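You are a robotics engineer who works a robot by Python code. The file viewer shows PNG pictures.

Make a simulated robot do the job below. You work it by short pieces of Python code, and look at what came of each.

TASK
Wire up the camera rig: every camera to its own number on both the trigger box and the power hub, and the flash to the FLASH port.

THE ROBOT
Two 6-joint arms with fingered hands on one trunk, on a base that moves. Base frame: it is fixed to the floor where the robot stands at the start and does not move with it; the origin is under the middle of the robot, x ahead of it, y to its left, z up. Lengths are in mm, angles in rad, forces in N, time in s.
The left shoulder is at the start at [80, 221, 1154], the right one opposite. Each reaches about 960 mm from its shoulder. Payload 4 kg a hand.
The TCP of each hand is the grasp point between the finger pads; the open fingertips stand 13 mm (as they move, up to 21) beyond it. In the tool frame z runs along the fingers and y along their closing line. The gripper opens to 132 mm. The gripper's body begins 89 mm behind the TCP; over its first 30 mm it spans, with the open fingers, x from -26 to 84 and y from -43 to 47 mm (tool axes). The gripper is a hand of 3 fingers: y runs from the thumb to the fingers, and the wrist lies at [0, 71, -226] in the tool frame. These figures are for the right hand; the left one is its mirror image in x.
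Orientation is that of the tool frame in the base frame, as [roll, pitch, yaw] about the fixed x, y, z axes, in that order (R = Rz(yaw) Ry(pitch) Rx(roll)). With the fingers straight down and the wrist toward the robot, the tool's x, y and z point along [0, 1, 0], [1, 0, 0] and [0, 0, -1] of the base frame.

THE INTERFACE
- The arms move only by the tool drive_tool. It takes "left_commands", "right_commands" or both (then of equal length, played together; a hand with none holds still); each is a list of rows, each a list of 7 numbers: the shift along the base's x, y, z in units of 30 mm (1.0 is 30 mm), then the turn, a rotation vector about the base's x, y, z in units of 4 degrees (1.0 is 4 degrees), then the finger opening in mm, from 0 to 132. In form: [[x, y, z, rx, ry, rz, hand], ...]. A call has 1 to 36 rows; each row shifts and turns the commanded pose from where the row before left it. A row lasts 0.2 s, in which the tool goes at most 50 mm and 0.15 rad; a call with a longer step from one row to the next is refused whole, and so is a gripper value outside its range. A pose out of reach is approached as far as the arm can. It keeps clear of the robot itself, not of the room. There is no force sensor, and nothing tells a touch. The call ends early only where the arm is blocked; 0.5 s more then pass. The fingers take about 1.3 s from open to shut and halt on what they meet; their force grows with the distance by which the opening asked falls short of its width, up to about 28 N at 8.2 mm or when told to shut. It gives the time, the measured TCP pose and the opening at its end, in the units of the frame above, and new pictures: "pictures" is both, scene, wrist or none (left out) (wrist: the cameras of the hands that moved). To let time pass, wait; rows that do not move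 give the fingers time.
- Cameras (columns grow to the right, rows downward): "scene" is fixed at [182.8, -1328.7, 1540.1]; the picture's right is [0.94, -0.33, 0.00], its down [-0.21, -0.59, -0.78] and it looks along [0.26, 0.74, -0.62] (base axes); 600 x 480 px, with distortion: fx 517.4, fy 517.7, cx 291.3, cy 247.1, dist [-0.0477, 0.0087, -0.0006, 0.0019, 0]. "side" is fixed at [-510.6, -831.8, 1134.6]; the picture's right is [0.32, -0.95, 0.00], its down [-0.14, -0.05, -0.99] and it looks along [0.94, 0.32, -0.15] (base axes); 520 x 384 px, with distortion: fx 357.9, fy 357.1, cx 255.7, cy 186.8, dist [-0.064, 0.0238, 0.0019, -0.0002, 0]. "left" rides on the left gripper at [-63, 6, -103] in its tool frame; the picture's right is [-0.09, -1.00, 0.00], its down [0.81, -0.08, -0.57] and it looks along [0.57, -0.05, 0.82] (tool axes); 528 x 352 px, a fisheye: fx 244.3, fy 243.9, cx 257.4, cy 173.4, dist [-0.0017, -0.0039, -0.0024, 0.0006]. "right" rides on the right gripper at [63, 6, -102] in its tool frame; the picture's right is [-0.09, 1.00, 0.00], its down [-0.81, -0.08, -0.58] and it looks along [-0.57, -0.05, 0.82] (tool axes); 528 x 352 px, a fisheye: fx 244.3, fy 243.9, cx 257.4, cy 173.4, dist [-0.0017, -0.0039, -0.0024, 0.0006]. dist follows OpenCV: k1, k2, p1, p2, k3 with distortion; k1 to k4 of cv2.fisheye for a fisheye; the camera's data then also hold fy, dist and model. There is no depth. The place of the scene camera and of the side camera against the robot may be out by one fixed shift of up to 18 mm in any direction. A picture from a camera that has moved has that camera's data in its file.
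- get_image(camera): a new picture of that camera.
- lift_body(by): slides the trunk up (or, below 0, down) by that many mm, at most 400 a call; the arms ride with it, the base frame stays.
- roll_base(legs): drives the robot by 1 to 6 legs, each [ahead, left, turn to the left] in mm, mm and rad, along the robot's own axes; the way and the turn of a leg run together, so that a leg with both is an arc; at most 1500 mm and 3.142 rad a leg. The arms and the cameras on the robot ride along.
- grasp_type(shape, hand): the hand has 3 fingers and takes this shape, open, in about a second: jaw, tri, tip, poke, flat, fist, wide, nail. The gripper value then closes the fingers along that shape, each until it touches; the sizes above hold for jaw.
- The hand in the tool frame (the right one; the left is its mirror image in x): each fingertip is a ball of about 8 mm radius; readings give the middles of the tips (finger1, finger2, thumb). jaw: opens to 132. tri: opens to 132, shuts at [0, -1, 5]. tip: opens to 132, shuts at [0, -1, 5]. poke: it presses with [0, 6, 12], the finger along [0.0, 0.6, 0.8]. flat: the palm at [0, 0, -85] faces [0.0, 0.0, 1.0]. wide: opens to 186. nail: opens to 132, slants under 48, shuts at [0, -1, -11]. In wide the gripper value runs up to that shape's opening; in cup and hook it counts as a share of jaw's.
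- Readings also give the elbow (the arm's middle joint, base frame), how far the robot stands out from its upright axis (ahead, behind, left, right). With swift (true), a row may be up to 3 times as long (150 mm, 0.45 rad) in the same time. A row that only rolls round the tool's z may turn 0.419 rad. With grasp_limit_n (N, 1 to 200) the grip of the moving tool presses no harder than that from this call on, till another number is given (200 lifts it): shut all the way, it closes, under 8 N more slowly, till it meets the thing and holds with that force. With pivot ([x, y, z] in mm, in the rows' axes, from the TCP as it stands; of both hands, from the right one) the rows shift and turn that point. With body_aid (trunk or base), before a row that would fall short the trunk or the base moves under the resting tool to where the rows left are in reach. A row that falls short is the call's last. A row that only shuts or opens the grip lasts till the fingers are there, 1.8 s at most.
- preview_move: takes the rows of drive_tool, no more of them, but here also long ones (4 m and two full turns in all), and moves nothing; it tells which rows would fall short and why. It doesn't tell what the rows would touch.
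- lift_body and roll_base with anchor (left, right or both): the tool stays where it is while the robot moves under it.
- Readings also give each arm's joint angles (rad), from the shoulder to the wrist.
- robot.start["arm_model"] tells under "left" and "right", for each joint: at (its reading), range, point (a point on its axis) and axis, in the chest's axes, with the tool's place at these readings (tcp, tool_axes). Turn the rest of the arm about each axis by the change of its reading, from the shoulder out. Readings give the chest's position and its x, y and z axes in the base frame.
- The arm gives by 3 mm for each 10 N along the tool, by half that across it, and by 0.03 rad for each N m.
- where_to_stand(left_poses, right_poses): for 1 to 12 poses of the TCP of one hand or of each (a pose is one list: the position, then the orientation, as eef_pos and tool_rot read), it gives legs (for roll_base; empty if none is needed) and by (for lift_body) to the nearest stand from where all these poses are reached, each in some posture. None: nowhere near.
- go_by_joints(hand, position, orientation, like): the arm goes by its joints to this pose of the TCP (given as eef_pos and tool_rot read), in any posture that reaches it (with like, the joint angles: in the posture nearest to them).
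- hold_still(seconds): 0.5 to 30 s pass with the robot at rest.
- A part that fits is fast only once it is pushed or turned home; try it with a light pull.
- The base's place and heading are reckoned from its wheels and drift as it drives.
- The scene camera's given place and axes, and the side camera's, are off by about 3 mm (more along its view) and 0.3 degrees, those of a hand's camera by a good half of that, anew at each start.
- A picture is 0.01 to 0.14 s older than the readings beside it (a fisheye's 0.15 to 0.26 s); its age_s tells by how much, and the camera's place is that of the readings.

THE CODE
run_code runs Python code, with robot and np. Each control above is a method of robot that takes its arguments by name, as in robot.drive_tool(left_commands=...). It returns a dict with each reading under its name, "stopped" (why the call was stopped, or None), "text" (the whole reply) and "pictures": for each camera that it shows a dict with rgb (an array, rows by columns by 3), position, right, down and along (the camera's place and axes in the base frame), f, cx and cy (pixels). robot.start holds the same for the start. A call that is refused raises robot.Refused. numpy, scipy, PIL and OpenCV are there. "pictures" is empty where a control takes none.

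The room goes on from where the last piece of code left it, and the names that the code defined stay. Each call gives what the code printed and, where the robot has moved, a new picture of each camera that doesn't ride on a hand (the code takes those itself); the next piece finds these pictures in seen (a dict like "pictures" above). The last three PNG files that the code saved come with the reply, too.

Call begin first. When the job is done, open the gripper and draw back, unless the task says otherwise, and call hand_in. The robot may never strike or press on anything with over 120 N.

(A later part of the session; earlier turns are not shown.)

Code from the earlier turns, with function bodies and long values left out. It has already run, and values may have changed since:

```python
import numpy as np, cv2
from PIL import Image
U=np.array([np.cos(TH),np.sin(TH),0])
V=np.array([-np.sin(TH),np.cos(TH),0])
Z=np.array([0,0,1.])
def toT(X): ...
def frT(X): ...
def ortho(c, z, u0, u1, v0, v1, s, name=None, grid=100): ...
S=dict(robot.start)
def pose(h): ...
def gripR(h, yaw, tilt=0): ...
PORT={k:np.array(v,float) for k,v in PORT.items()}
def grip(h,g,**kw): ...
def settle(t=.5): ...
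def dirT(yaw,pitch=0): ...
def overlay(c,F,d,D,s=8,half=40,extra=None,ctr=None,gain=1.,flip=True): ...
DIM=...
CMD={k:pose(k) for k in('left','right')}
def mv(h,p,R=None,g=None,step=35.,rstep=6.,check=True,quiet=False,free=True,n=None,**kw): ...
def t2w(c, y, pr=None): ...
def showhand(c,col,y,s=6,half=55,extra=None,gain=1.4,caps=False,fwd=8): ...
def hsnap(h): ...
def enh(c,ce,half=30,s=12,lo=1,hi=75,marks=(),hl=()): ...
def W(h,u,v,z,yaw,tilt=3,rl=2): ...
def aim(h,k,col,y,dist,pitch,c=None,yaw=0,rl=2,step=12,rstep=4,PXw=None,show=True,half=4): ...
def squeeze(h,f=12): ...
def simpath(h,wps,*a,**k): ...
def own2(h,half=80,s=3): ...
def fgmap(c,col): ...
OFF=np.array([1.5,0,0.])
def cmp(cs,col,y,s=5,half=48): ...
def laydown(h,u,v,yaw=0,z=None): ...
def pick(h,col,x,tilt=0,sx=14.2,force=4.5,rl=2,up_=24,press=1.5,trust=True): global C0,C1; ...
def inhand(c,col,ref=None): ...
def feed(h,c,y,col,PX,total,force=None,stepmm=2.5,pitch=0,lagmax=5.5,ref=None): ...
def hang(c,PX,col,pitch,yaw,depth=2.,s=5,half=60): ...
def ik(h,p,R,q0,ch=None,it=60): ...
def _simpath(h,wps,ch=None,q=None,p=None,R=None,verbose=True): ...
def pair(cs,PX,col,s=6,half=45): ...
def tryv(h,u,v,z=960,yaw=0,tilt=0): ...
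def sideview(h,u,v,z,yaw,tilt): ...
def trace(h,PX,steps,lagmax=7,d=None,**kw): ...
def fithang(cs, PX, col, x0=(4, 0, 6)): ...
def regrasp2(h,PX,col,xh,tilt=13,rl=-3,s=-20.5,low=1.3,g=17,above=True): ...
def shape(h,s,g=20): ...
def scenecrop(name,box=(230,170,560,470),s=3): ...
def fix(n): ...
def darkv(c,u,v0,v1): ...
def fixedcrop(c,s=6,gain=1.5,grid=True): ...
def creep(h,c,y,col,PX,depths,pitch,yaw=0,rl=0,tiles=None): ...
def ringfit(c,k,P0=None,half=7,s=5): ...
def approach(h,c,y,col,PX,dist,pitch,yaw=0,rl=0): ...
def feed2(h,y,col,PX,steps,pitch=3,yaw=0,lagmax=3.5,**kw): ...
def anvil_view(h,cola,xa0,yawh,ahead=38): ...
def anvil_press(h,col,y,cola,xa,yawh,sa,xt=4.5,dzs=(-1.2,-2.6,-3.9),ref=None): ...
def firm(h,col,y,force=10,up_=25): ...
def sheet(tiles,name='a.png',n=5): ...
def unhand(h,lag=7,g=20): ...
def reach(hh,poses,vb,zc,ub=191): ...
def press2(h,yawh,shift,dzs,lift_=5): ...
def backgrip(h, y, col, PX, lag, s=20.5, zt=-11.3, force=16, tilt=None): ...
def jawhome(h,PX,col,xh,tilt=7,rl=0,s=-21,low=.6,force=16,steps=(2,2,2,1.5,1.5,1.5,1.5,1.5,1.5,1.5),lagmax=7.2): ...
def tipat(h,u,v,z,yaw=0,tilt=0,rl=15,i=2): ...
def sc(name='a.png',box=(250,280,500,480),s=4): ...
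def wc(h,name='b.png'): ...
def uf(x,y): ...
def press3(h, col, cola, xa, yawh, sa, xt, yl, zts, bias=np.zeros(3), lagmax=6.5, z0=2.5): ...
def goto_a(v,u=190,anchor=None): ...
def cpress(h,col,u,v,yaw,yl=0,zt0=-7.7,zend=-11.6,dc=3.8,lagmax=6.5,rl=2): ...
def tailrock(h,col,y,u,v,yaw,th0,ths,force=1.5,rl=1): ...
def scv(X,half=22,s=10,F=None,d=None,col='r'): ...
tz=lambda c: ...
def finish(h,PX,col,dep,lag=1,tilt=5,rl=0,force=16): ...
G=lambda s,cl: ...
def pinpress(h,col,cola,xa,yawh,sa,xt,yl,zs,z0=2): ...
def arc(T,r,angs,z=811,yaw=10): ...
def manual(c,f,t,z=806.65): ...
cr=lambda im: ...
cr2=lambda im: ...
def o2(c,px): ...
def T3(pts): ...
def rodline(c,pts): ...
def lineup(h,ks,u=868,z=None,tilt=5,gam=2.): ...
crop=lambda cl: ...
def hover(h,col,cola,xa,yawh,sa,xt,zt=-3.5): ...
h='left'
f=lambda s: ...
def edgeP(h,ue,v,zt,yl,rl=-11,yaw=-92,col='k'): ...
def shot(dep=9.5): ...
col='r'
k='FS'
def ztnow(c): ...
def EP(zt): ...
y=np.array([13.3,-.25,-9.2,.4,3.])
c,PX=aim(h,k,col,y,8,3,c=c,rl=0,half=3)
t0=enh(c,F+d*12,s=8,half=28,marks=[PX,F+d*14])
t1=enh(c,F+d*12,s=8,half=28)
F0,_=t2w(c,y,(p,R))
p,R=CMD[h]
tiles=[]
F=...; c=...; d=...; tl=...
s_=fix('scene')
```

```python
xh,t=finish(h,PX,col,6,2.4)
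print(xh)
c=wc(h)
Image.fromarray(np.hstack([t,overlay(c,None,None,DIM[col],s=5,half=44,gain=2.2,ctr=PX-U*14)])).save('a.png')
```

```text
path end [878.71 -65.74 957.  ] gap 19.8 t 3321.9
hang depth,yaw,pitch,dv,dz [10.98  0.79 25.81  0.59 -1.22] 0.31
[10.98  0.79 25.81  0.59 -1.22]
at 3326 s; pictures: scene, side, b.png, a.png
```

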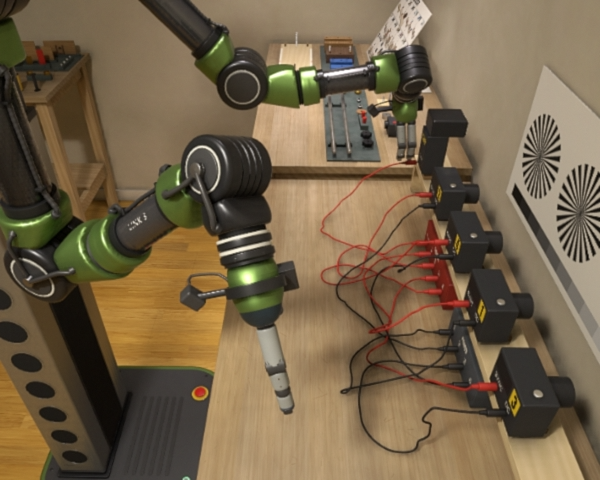

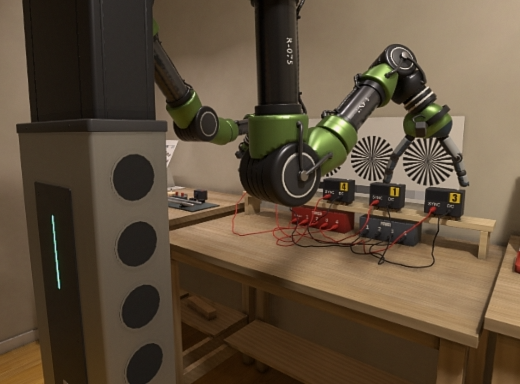

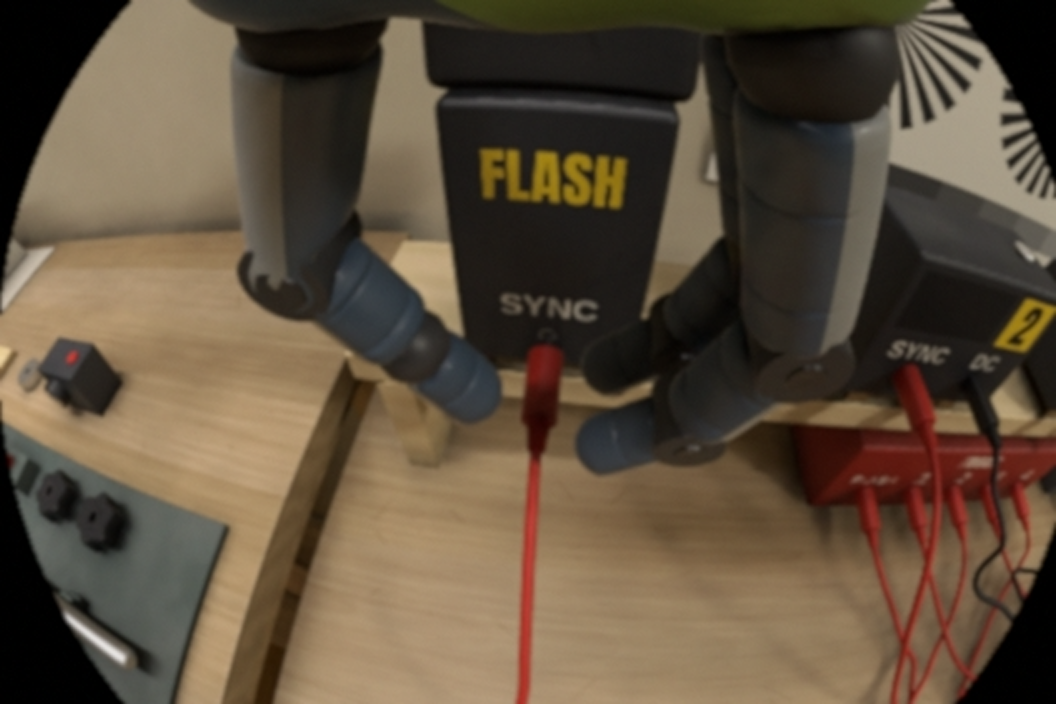

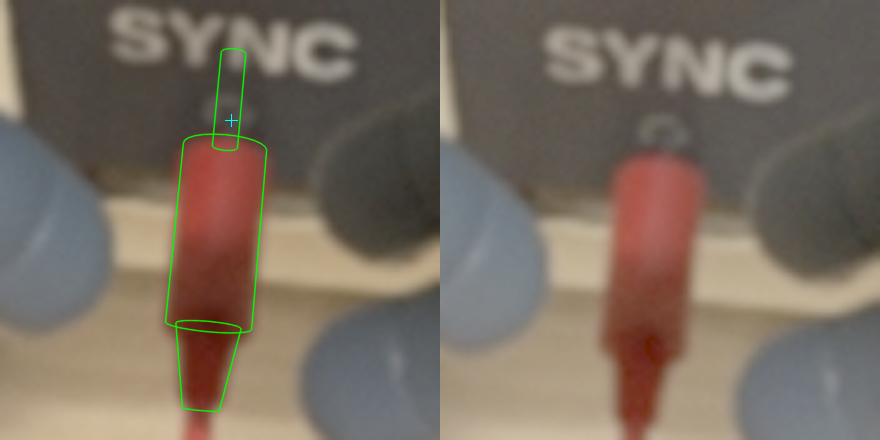

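```python
s_=fix('scene');rows=[]
cands=[(6,4),(7,10),(9,18)]
r1=[];r2=[]
for dep,pit in cands:
    d=dirT(0,pit);F=PX-d*(14-dep)
    r1.append(overlay(c,F,d,DIM[col],s=6,half=36,gain=2.,ctr=PX-U*18,extra=[PX]))
    r2.append(overlay(s_,F,d,DIM[col],s=18,half=12,gain=1.5,ctr=PX-U*22))
Image.fromarray(np.vstack([np.hstack(r1),np.hstack(r2)])).save('a.png')
Image.fromarray(cv2.resize(s_['rgb'][145:180,385:435],None,fx=18,fy=18,interpolation=cv2.INTER_CUBIC)).save('c.png')
```

```text
at 3326 s; pictures: a.png, c.png
```

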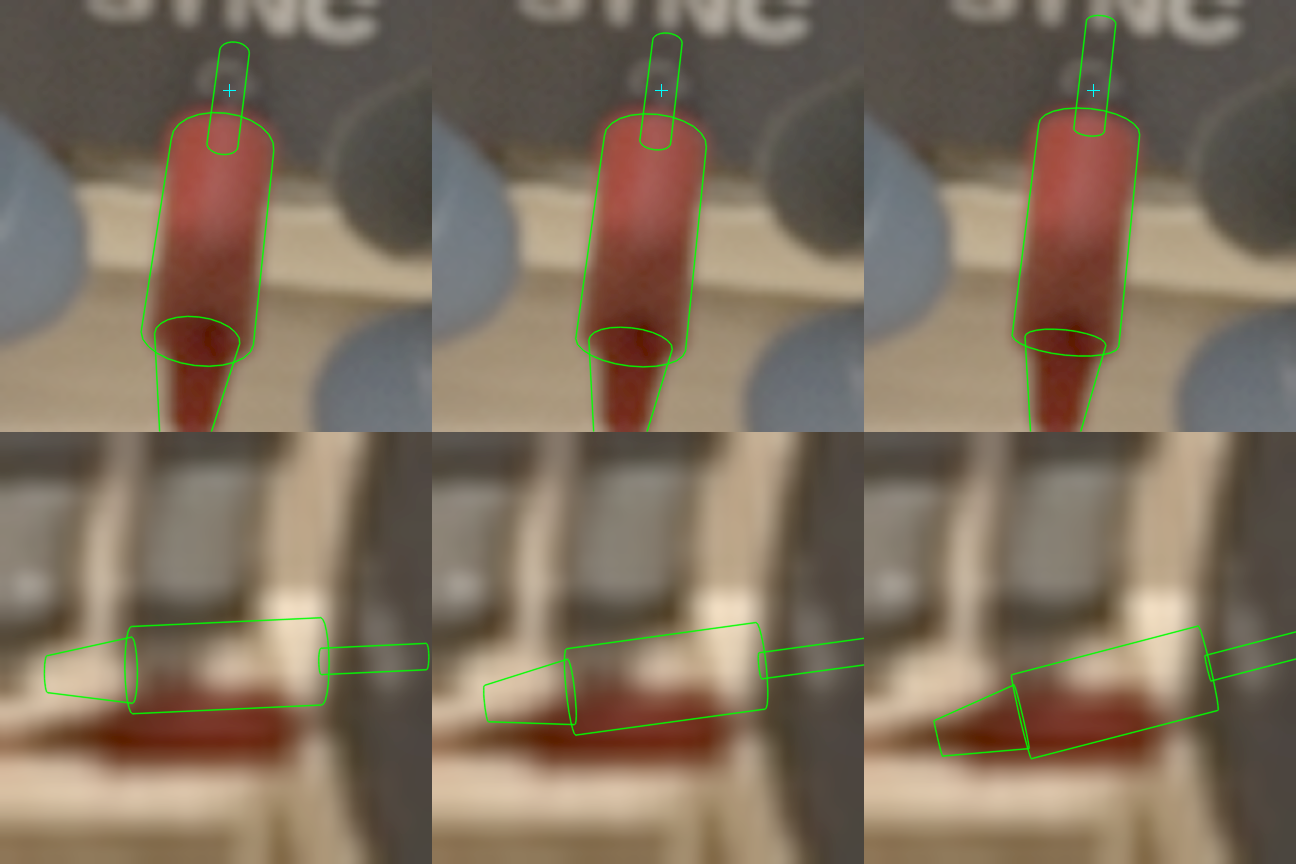

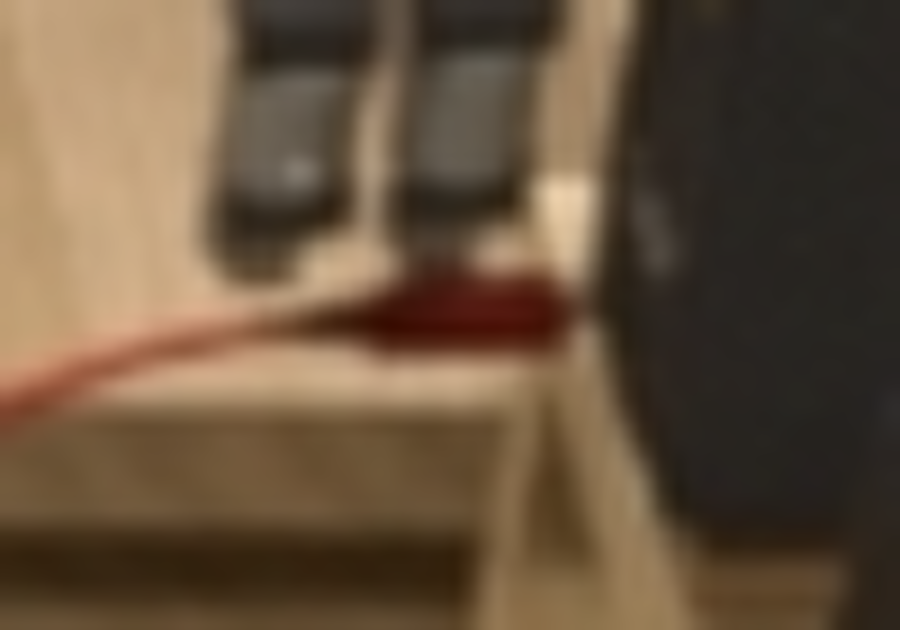

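```python
c,t0=regrasp2(h,PX+V*1.0,col,[6,0,4],tilt=8,rl=0,s=-20.5,low=.3,g=20)
squeeze(h,12);settle();c=hsnap(h)
t1=overlay(c,PX-dirT(0,3)*8,dirT(0,3),DIM[col],s=4,half=55,gain=2.,ctr=PX-U*16,extra=[PX])
print(S[h+'_finger_gap'],S[h+'_fingertips'],toT(c['tcp']-PX))
Image.fromarray(np.hstack([t0,t1,overlay(c,None,None,DIM[col],s=4,half=55,gain=2.2,ctr=PX-U*16)])).save('a.png')
```

```text
path end [894.4  -64.54 930.5 ] gap 19.7 t 3327.8
  regrasp err [ 0.54 -0.38  1.39] cmd-pose [ 0.46  0.27 -1.02]
6.1 [[-11.7, 10.5, 5.5], [11.7, 11.7, 6.1], [0.4, -11.1, 4.0]] [-28.72   0.74   2.33]
at 3332 s; pictures: scene, side, a.png
```

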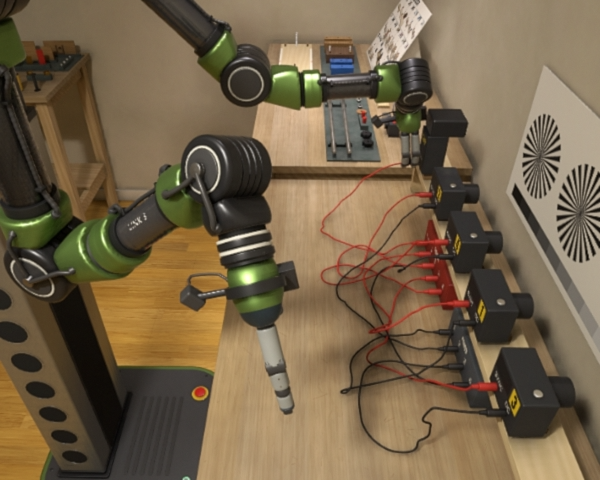

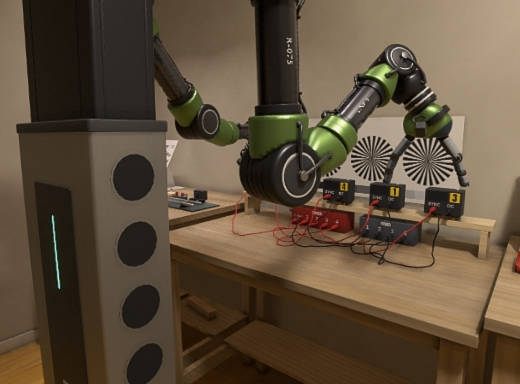

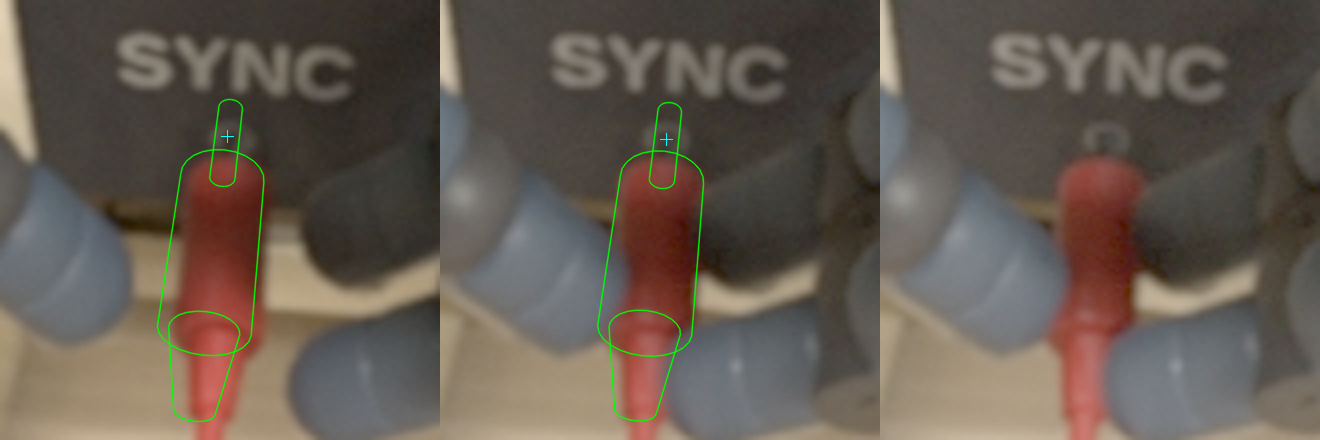

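```python
p,R=CMD[h];mv(h,p+V*.7+Z*2.0,R,step=1.3,free=False,quiet=True,check=False)
grip(h,0,grasp_limit_n=15);settle()
tl=[shot(6)]
lag=trace(h,PX,[2,2],lagmax=6);settle();tl.append(shot(9))
if lag<6: lag=trace(h,PX,[1.6,1.6],lagmax=6.5);settle();tl.append(shot(14))
Image.fromarray(np.hstack(tl)).save('a.png');print(S[h+'_fingertips'])
```

```text
cmd -26.0 tcp -29.2 lag [3.1 0.6 0.2] gap 5.1
  cmd -24.0 tcp -25.2 lag [1.1 0.5 0.2] gap 5.1
  cmd -22.4 tcp -24.9 lag [2.5 0.6 0.2] gap 5.1
  cmd -20.8 tcp -23.7 lag [ 2.9 -0.2  0.4] gap 5.1
[[-11.7, 10.5, 5.5], [11.7, 11.7, 6.1], [0.6, -9.4, 4.2]]
at 3338 s; pictures: scene, side, a.png
```

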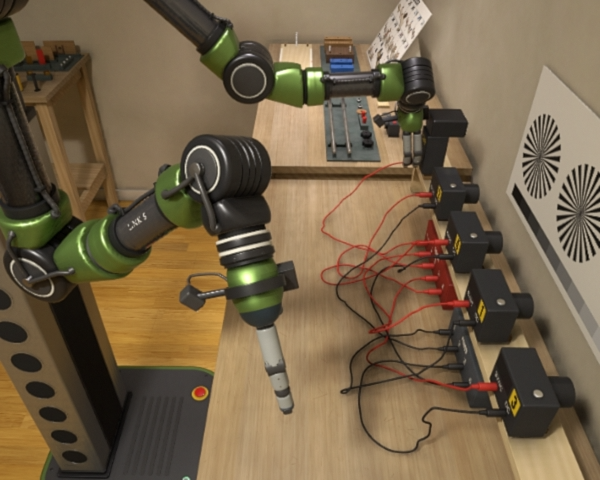

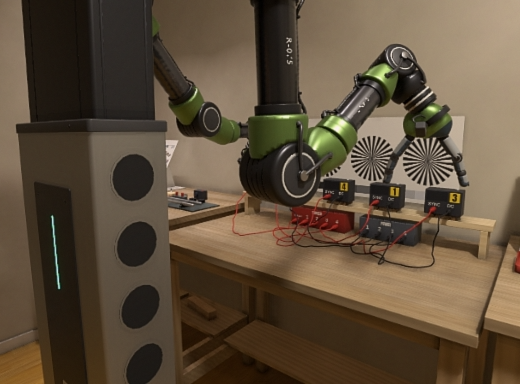

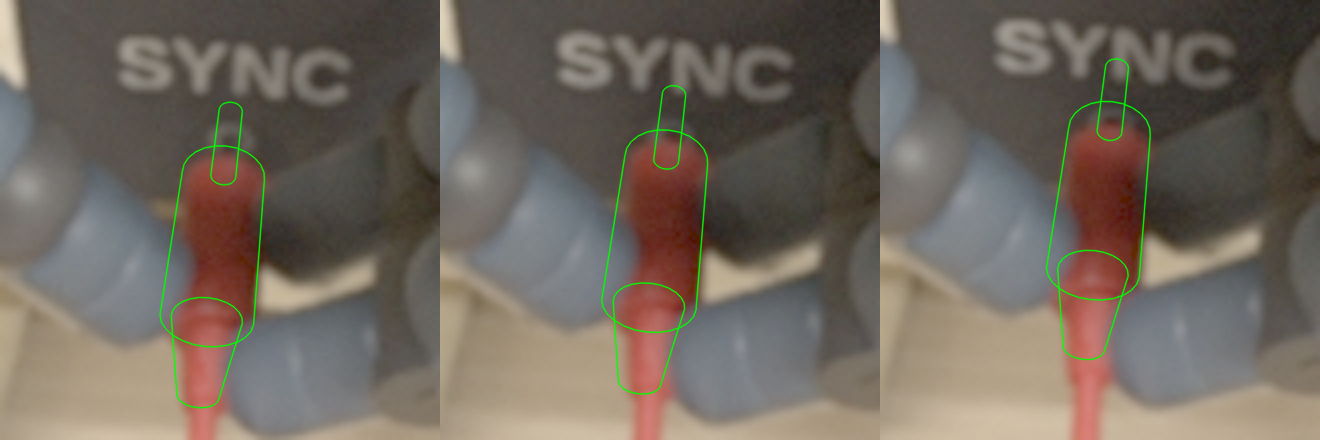

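```python
tl=[]
for i in range(5):
    lag=trace(h,PX,[1.4],lagmax=8);settle();tl.append(cv2.resize(shot(14),(352,352)))
    if lag>7 or S[h+'_finger_gap']<2: break
Image.fromarray(np.hstack(tl)).save('a.png');print(S[h+'_fingertips'])
```

```text
cmd -19.4 tcp -24.6 lag [5.1 1.  1.1] gap 5.1
  cmd -18.0 tcp -22.8 lag [4.7 0.1 1.5] gap 5.1
  cmd -16.6 tcp -22.2 lag [5.5 0.7 0.7] gap 5.1
  cmd -15.2 tcp -21.7 lag [6.4 0.7 0.6] gap 5.1
  cmd -13.8 tcp -19.1 lag [ 5.3  1.8 -0.7] gap 5.1
[[-11.7, 10.5, 5.5], [11.7, 11.7, 6.1], [0.6, -9.4, 4.2]]
at 3343 s; pictures: scene, side, a.png
```

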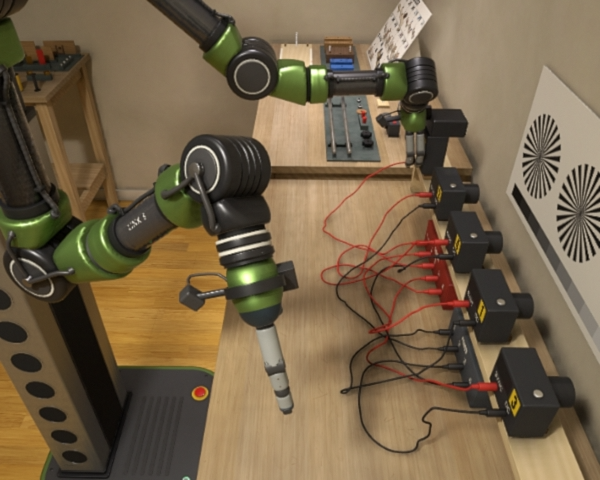

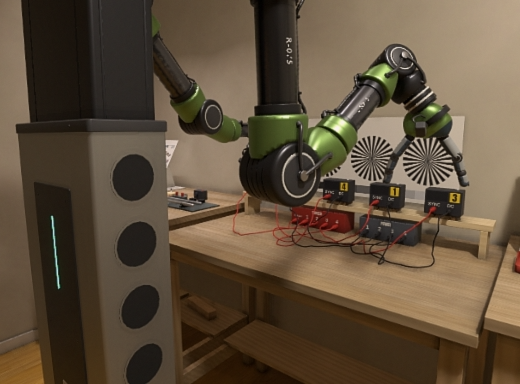

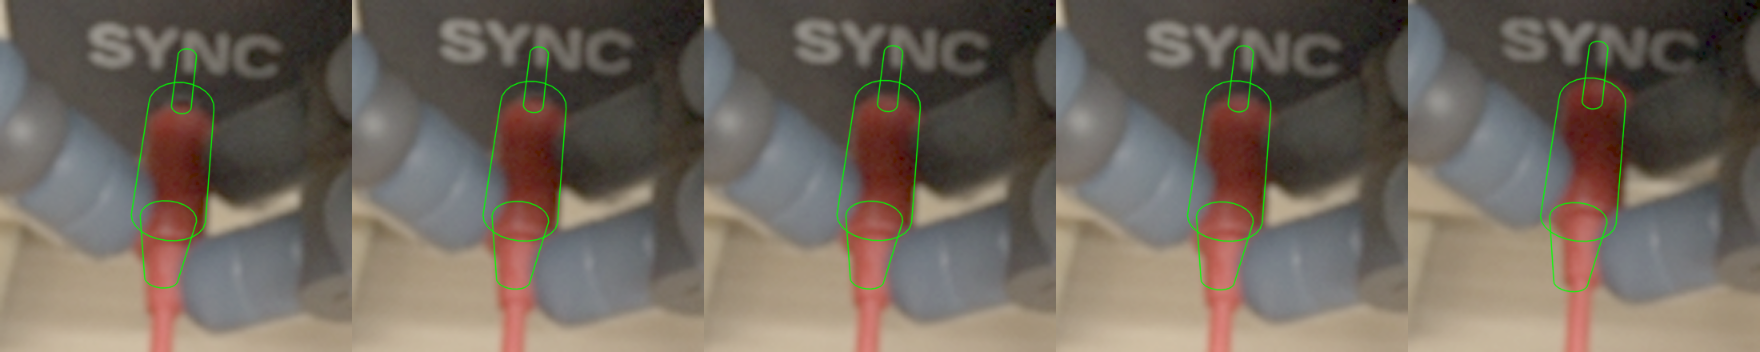

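```python
lag=trace(h,PX,[1.3],lagmax=7);settle();t=shot(14)
unhand(h,lag);settle();c=wc(h)
Image.fromarray(np.hstack([cv2.resize(t,(396,396)),overlay(c,PX,U,DIM[col],s=6,half=33,gain=2.,ctr=PX-U*14),overlay(c,None,None,DIM[col],s=6,half=33,gain=2.2,ctr=PX-U*14)])).save('a.png')
```

```text
cmd -12.5 tcp -18.9 lag [ 6.4  1.7 -0.8] gap 5.1
path end [874.12 -62.33 971.  ] gap 18.9 t 3349.7
at 3350 s; pictures: scene, side, b.png, a.png
```

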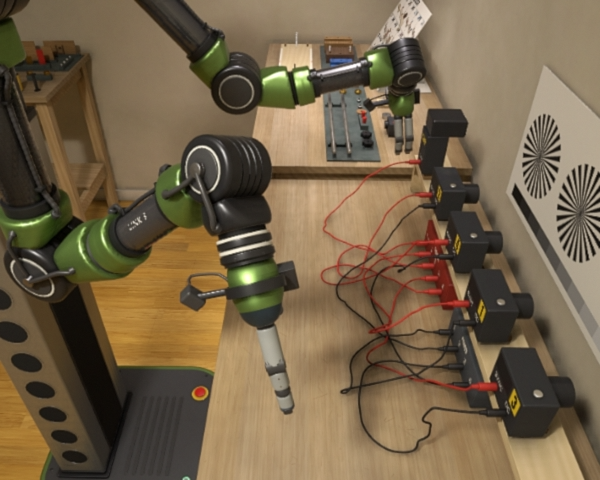

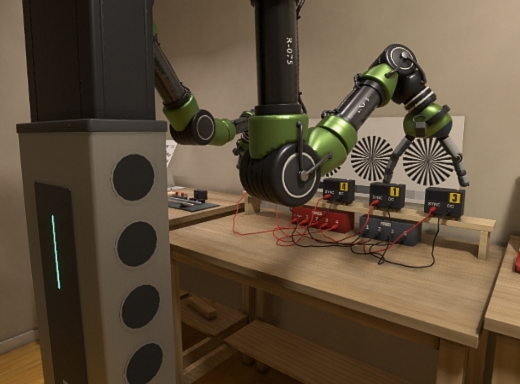

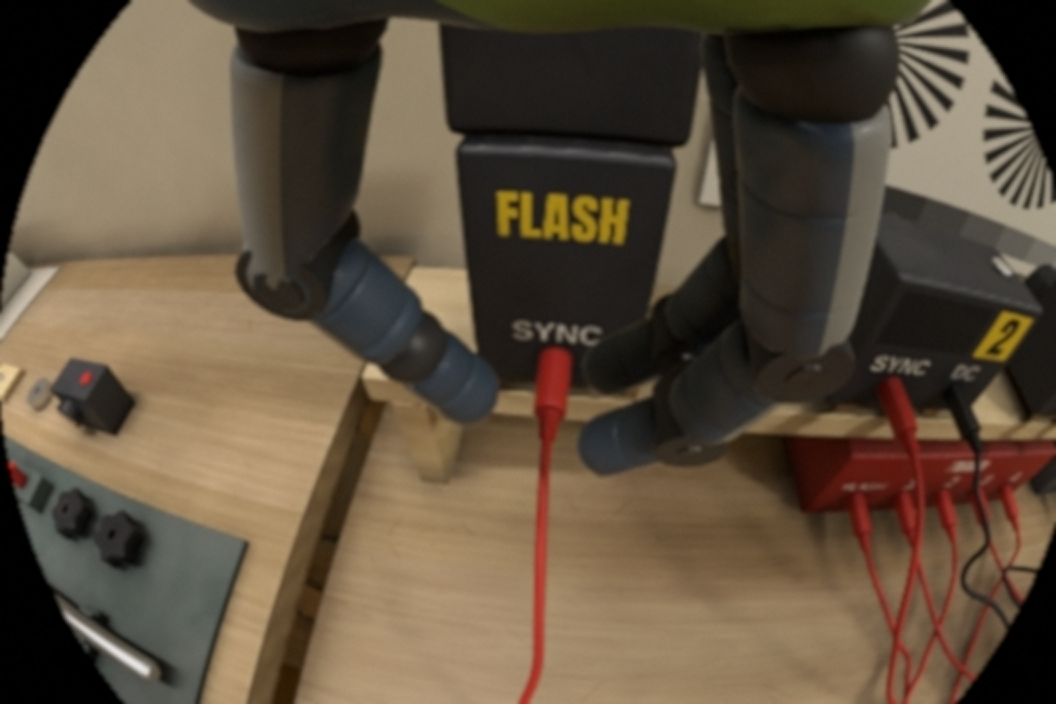

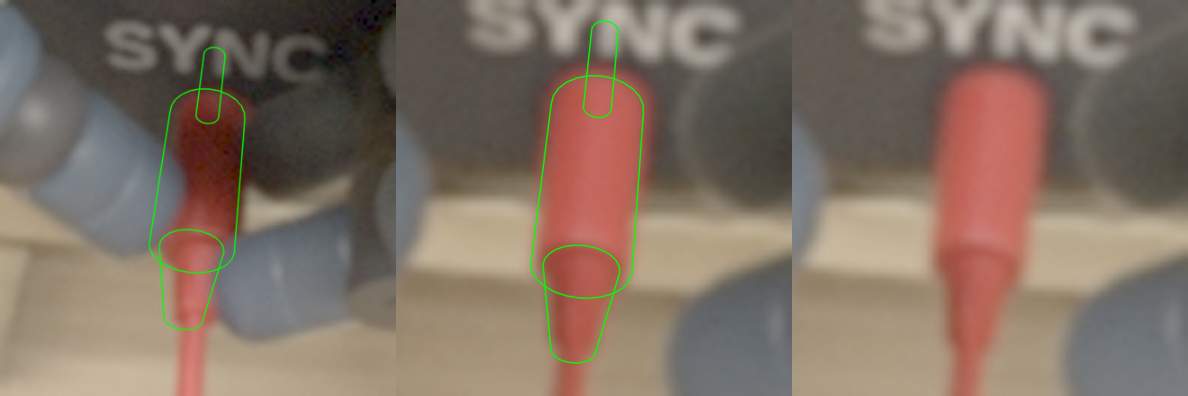

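```python
def lineup2(h,ks,u=868,dz=45,tilt=7,gam=2.):
    tl=[];cs=[]
    for k in ks:
        X=PORT[k]+OFF
        mv(h,*W(h,u,X[1],X[2]+dz,0,tilt,0),step=12,quiet=True);settle();c=hsnap(h);cs.append(c)
        im=ortho(c,X[2],X[0]-48,X[0]+30,X[1]-18,X[1]+18,8,grid=0);im=(255*(im/255.)**(1/gam)).astype(np.uint8).copy()
        for uu in range(-40,31,10): cv2.line(im,(0,int((30-uu)*8)),(40,int((30-uu)*8)),(0,255,0),1)
        cv2.putText(im,k,(5,im.shape[0]-10),0,.9,(255,255,0),2)
        tl.append(im)
    return tl,cs
for kk in ('S2','D2','S4','D4','S1'): print(kk,PORT[kk]+OFF,simpath(h,[W(h,868,(PORT[kk]+OFF)[1],973.5,0,7,0)],verbose=False)[1:])
TL,CS=lineup2(h,['FS','S2','D2','S4','D4'])
Image.fromarray(np.hstack(TL)).save('a.png')
```

```text
S2 [ 922.76 -213.61  928.5 ] (np.float64(0.2519691575698766), np.float64(2.0557084371120065e-05))
D2 [ 922.63 -257.27  928.5 ] (np.float64(0.22156149306520811), np.float64(2.760801787656352e-05))
S4 [ 922.26 -381.57  928.5 ] (np.float64(0.1940842727444907), np.float64(6.302206658424821e-05))
D4 [ 922.13 -425.23  928.5 ] (np.float64(0.19582598121332828), np.float64(5.5500024813871214e-05))
S1 [ 921.75 -552.12  928.5 ] (np.float64(0.17626203229366194), np.float64(0.13020103455664983))
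at 3363 s; pictures: scene, side, a.png
```

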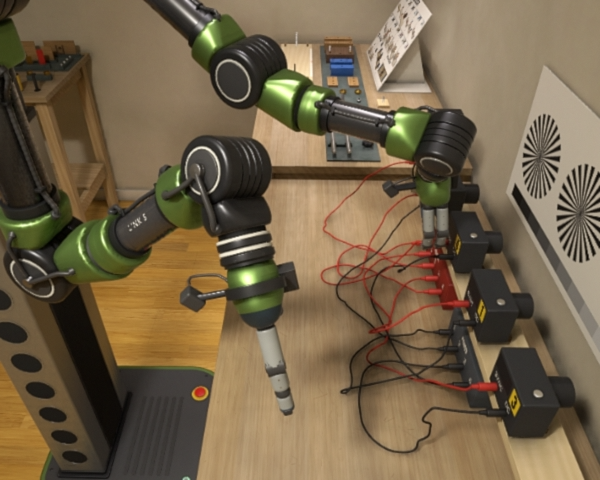

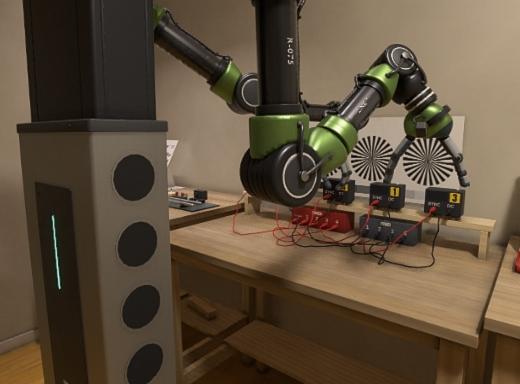

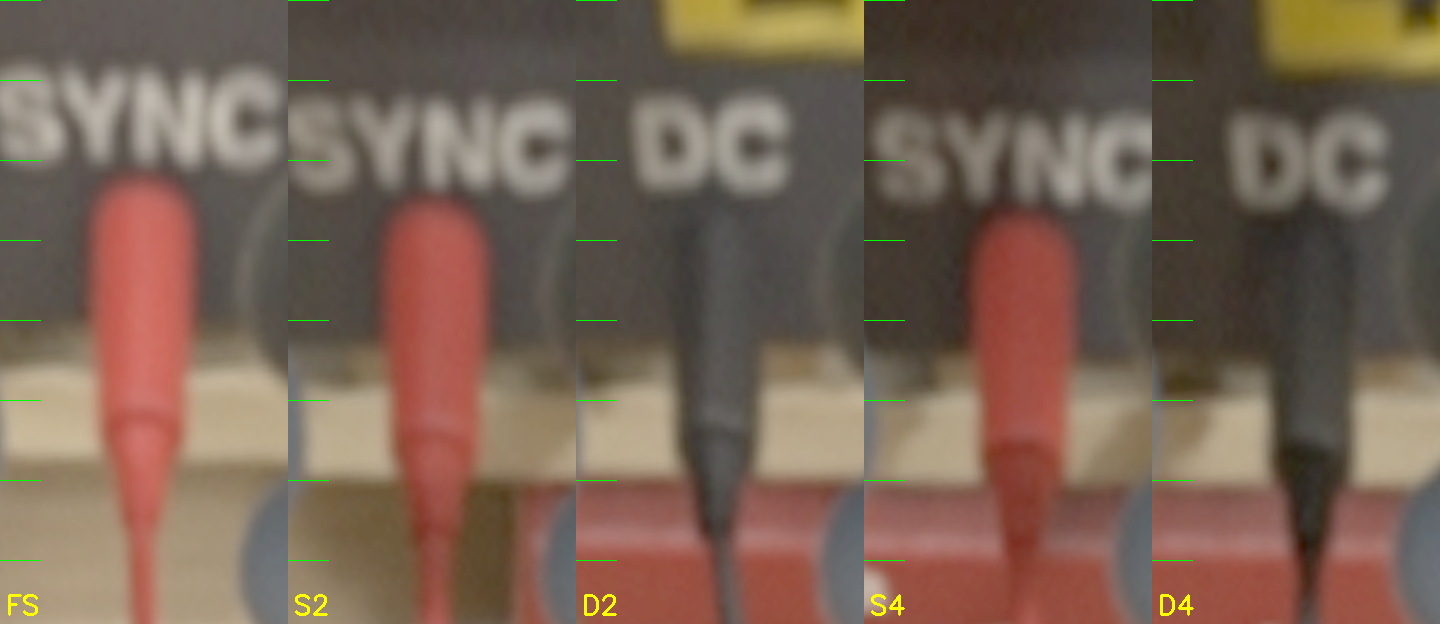

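```python
mv(h,*W(h,820,-400,975,0,5,0),step=14,quiet=True)
grip(h,110,grasp_limit_n=200)
CT=[]
for v in (-410,-370,-335,-295,-255):
    mv(h,*W(h,815,v,962,0,0,0),step=14,quiet=True);settle();CT.append(hsnap(h))
ims=[]
for c in (CT[0],CT[2],CT[4]):
    im=ortho(c,825.3,865,945,-450,-220,6,grid=0).copy()
    for uu in range(870,941,10): cv2.line(im,(0,int((945-uu)*6)),(30,int((945-uu)*6)),(0,255,0),1)
    ims.append(im)
Image.fromarray(np.vstack(ims)).save('a.png');wc(h)
```

```text
at 3373 s; pictures: scene, side, a.png, b.png
```

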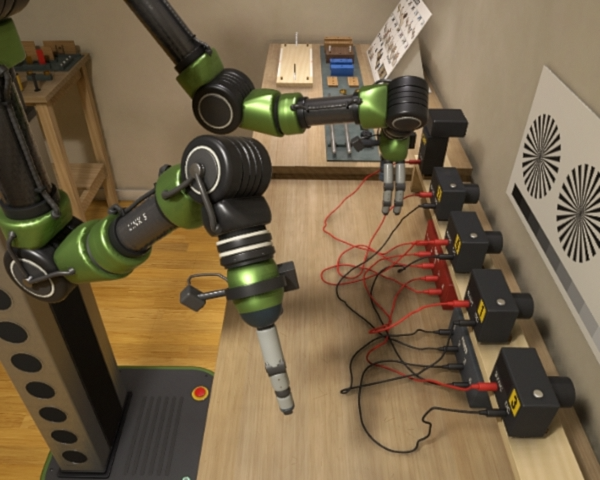

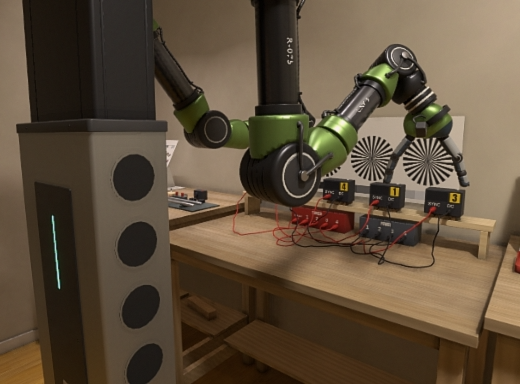

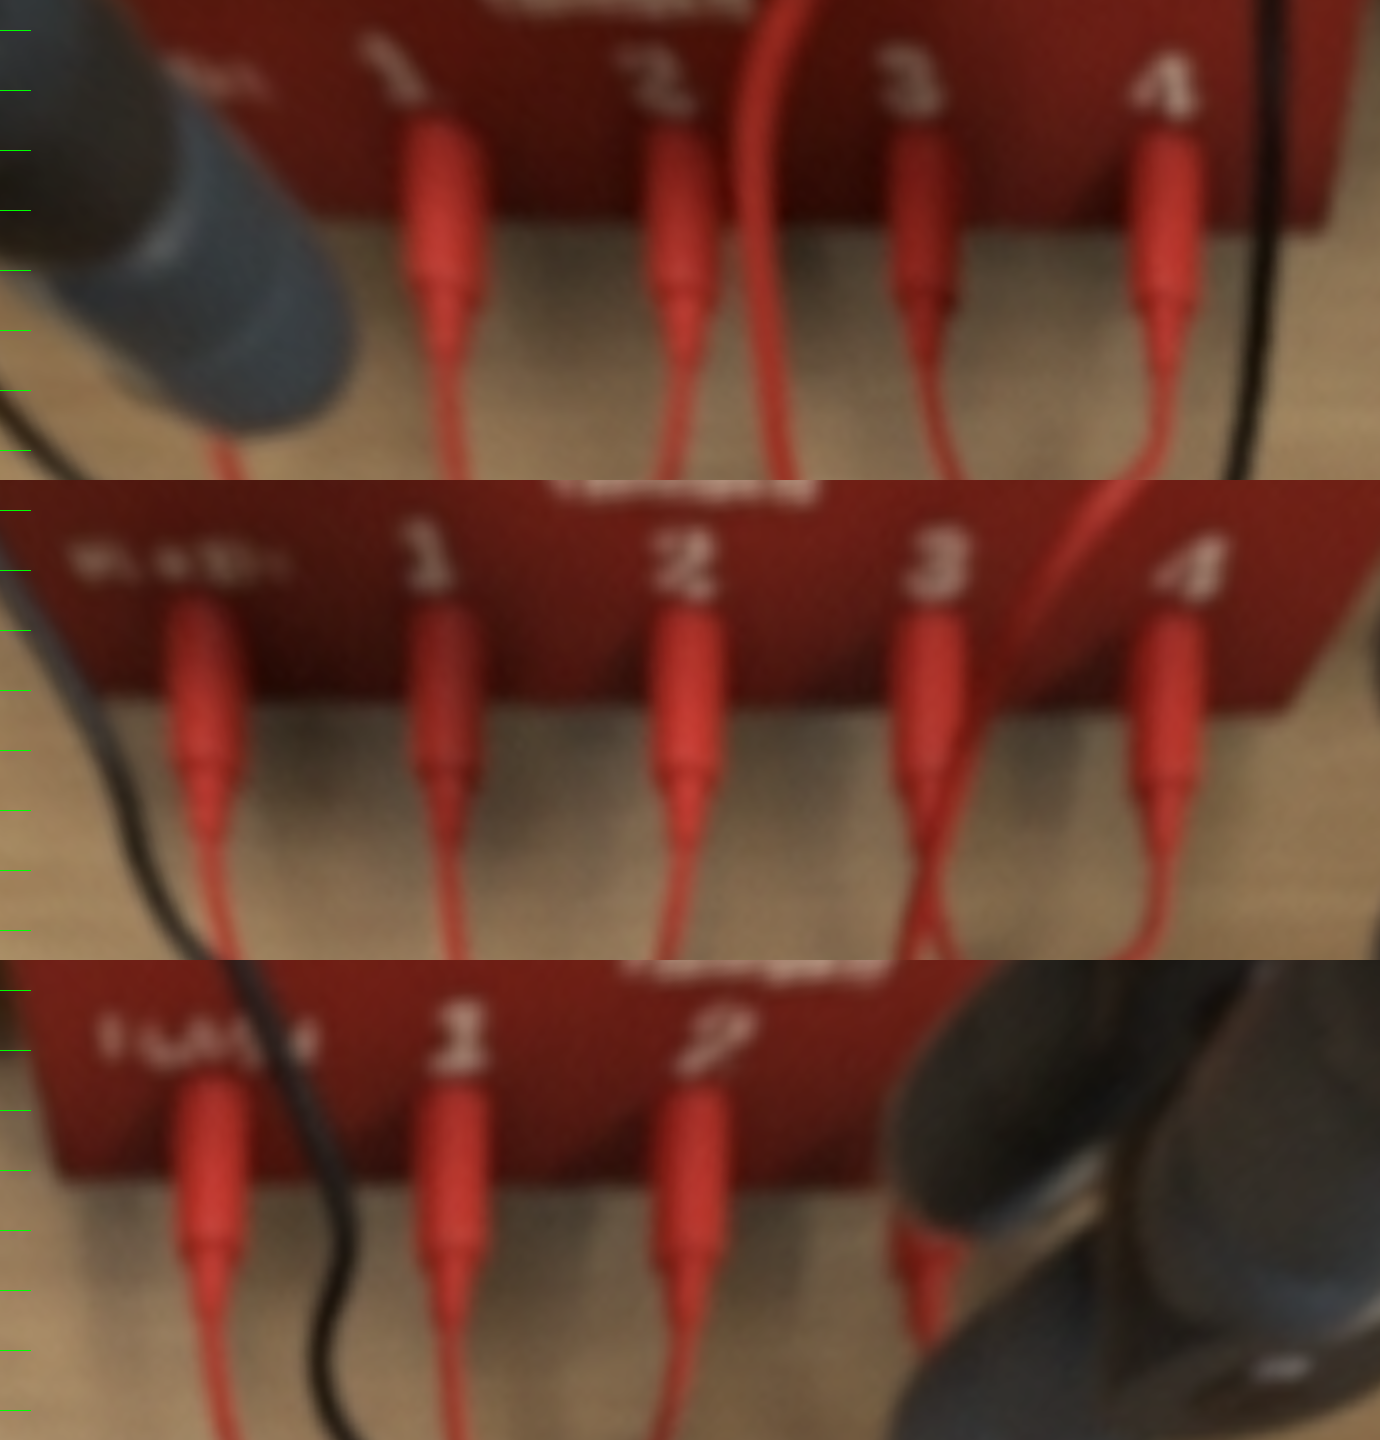

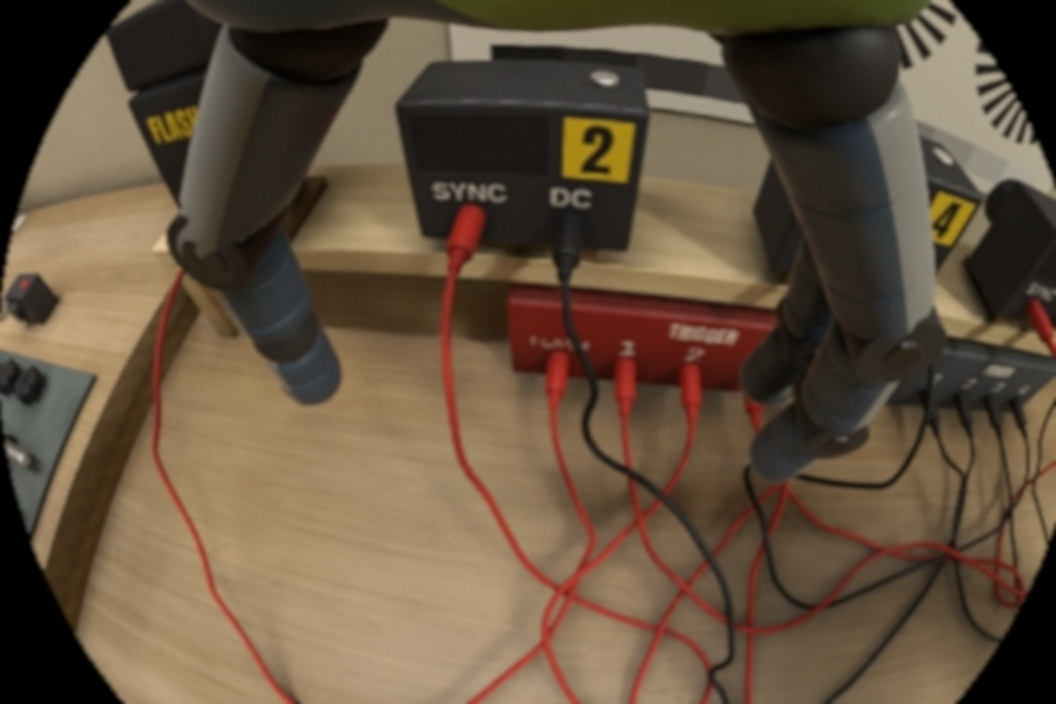

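```python
mv(h,*W(h,720,-230,985,-10,10,0),step=20,quiet=True)
mv(h,frT([600,-120,1020]),gripR(h,-20,15),quiet=True)
h='right';grip(h,24,grasp_limit_n=200)
print(toT(pose('right')[0]),toT(pose('left')[0]))
for kk in ('D3','S3','D1','S1'): print(kk,PORT[kk]+OFF,simpath(h,[W(h,780,-762,990,0,10,0),W(h,862,(PORT[kk]+OFF)[1],973.5,0,7,0)],verbose=False)[1:])
```

```text
[ 597.96 -761.5  1051.4 ] [ 598.91 -120.27 1021.2 ]
D3 [ 921.1  -767.87  928.5 ] (np.float64(0.26826681378803907), np.float64(3.9454623774673257e-05))
S3 [ 921.24 -723.02  928.5 ] (np.float64(0.26826681378803907), np.float64(4.0384671618771677e-05))
D1 [ 921.62 -596.4   928.5 ] (np.float64(0.25974493614022287), np.float64(4.234735788171067e-05))
S1 [ 921.75 -552.12  928.5 ] (np.float64(0.22492556792355445), np.float64(4.772043492443431e-05))
at 3380 s; pictures: scene, side
```

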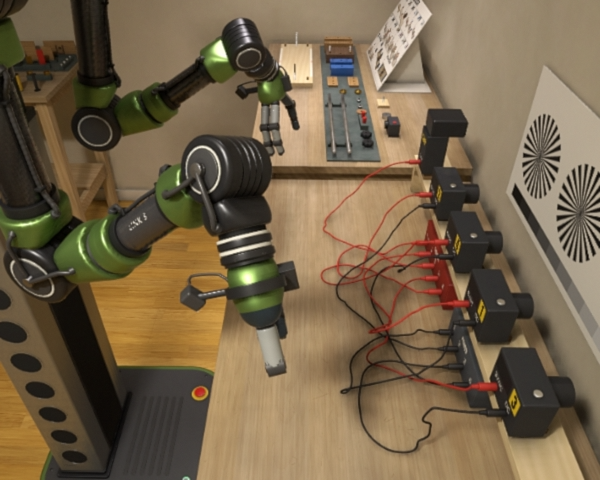

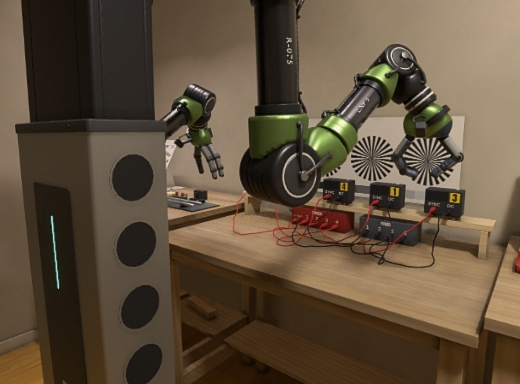

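```python
OFF[0]=-3.
mv(h,*W(h,780,-762,990,0,10,0),step=20,quiet=True)
TL2,CS2=lineup2(h,['D3','S3','D1','S1'],u=862)
Image.fromarray(np.hstack(TL2)).save('a.png');wc(h)
```

```text
at 3392 s; pictures: scene, side, a.png, b.png
```

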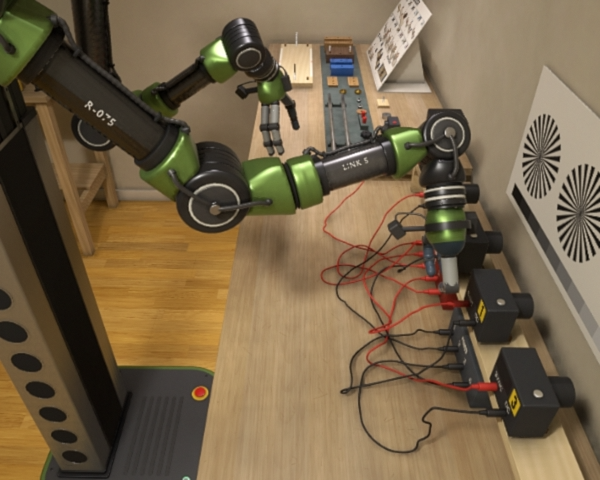

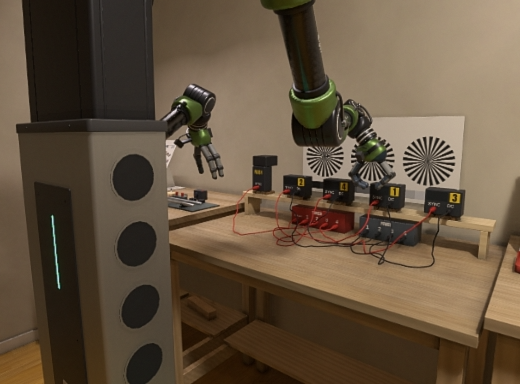

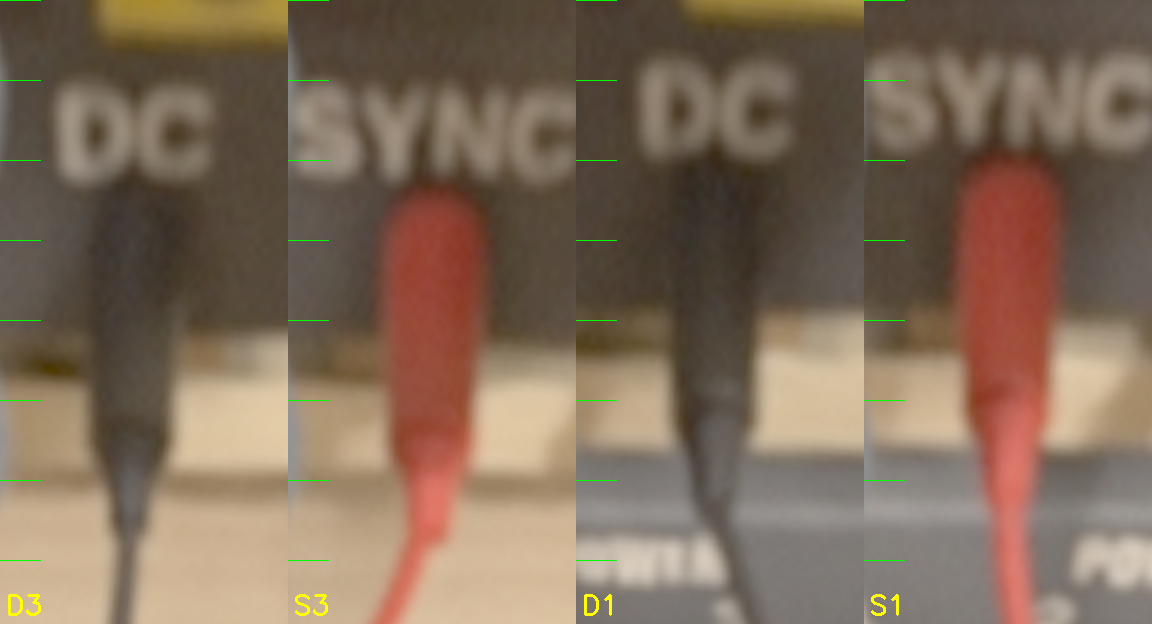

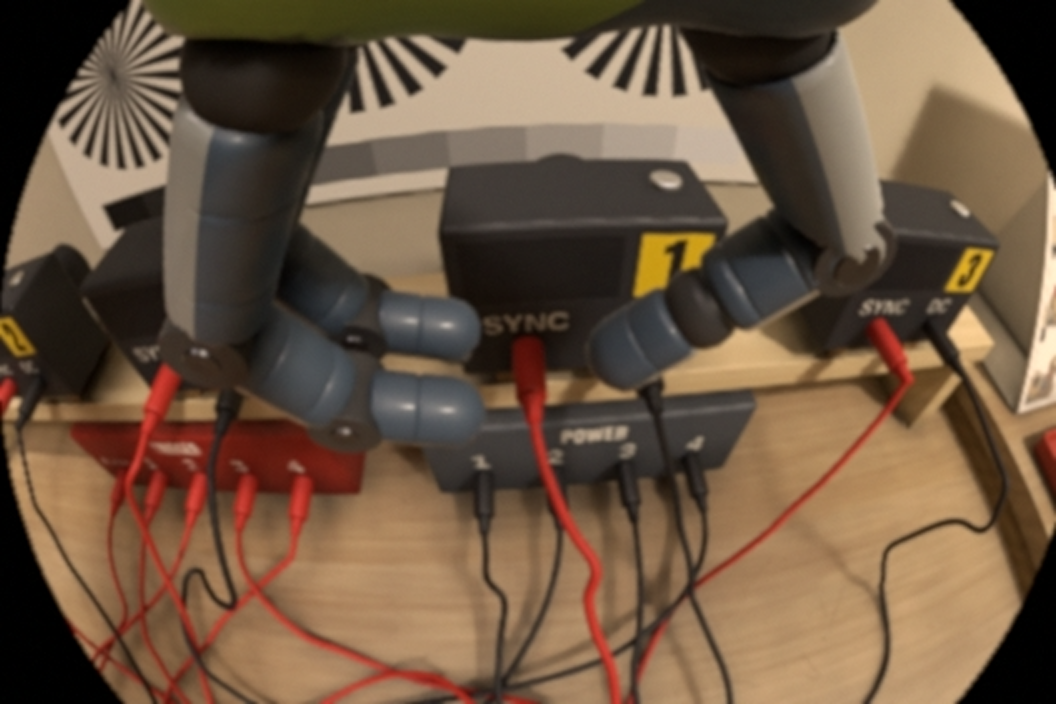

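```python
mv(h,*W(h,815,-552,970,0,3,0),step=14,quiet=True)
grip(h,120,grasp_limit_n=200)
CP=[]
for v in (-500,-560,-620,-670):
    mv(h,*W(h,808,v,958,0,0,0),step=14,quiet=True);settle();CP.append(hsnap(h))
ims=[]
for c in CP[1:]:
    im=ortho(c,825.3,865,945,-690,-470,6,grid=0);im=(255*(im/255.)**(1/1.5)).astype(np.uint8).copy()
    for uu in range(870,941,10): cv2.line(im,(0,int((945-uu)*6)),(30,int((945-uu)*6)),(0,255,0),1)
    ims.append(im)
Image.fromarray(np.vstack(ims)).save('a.png');wc(h)
```

```text
at 3403 s; pictures: scene, side, a.png, b.png
```

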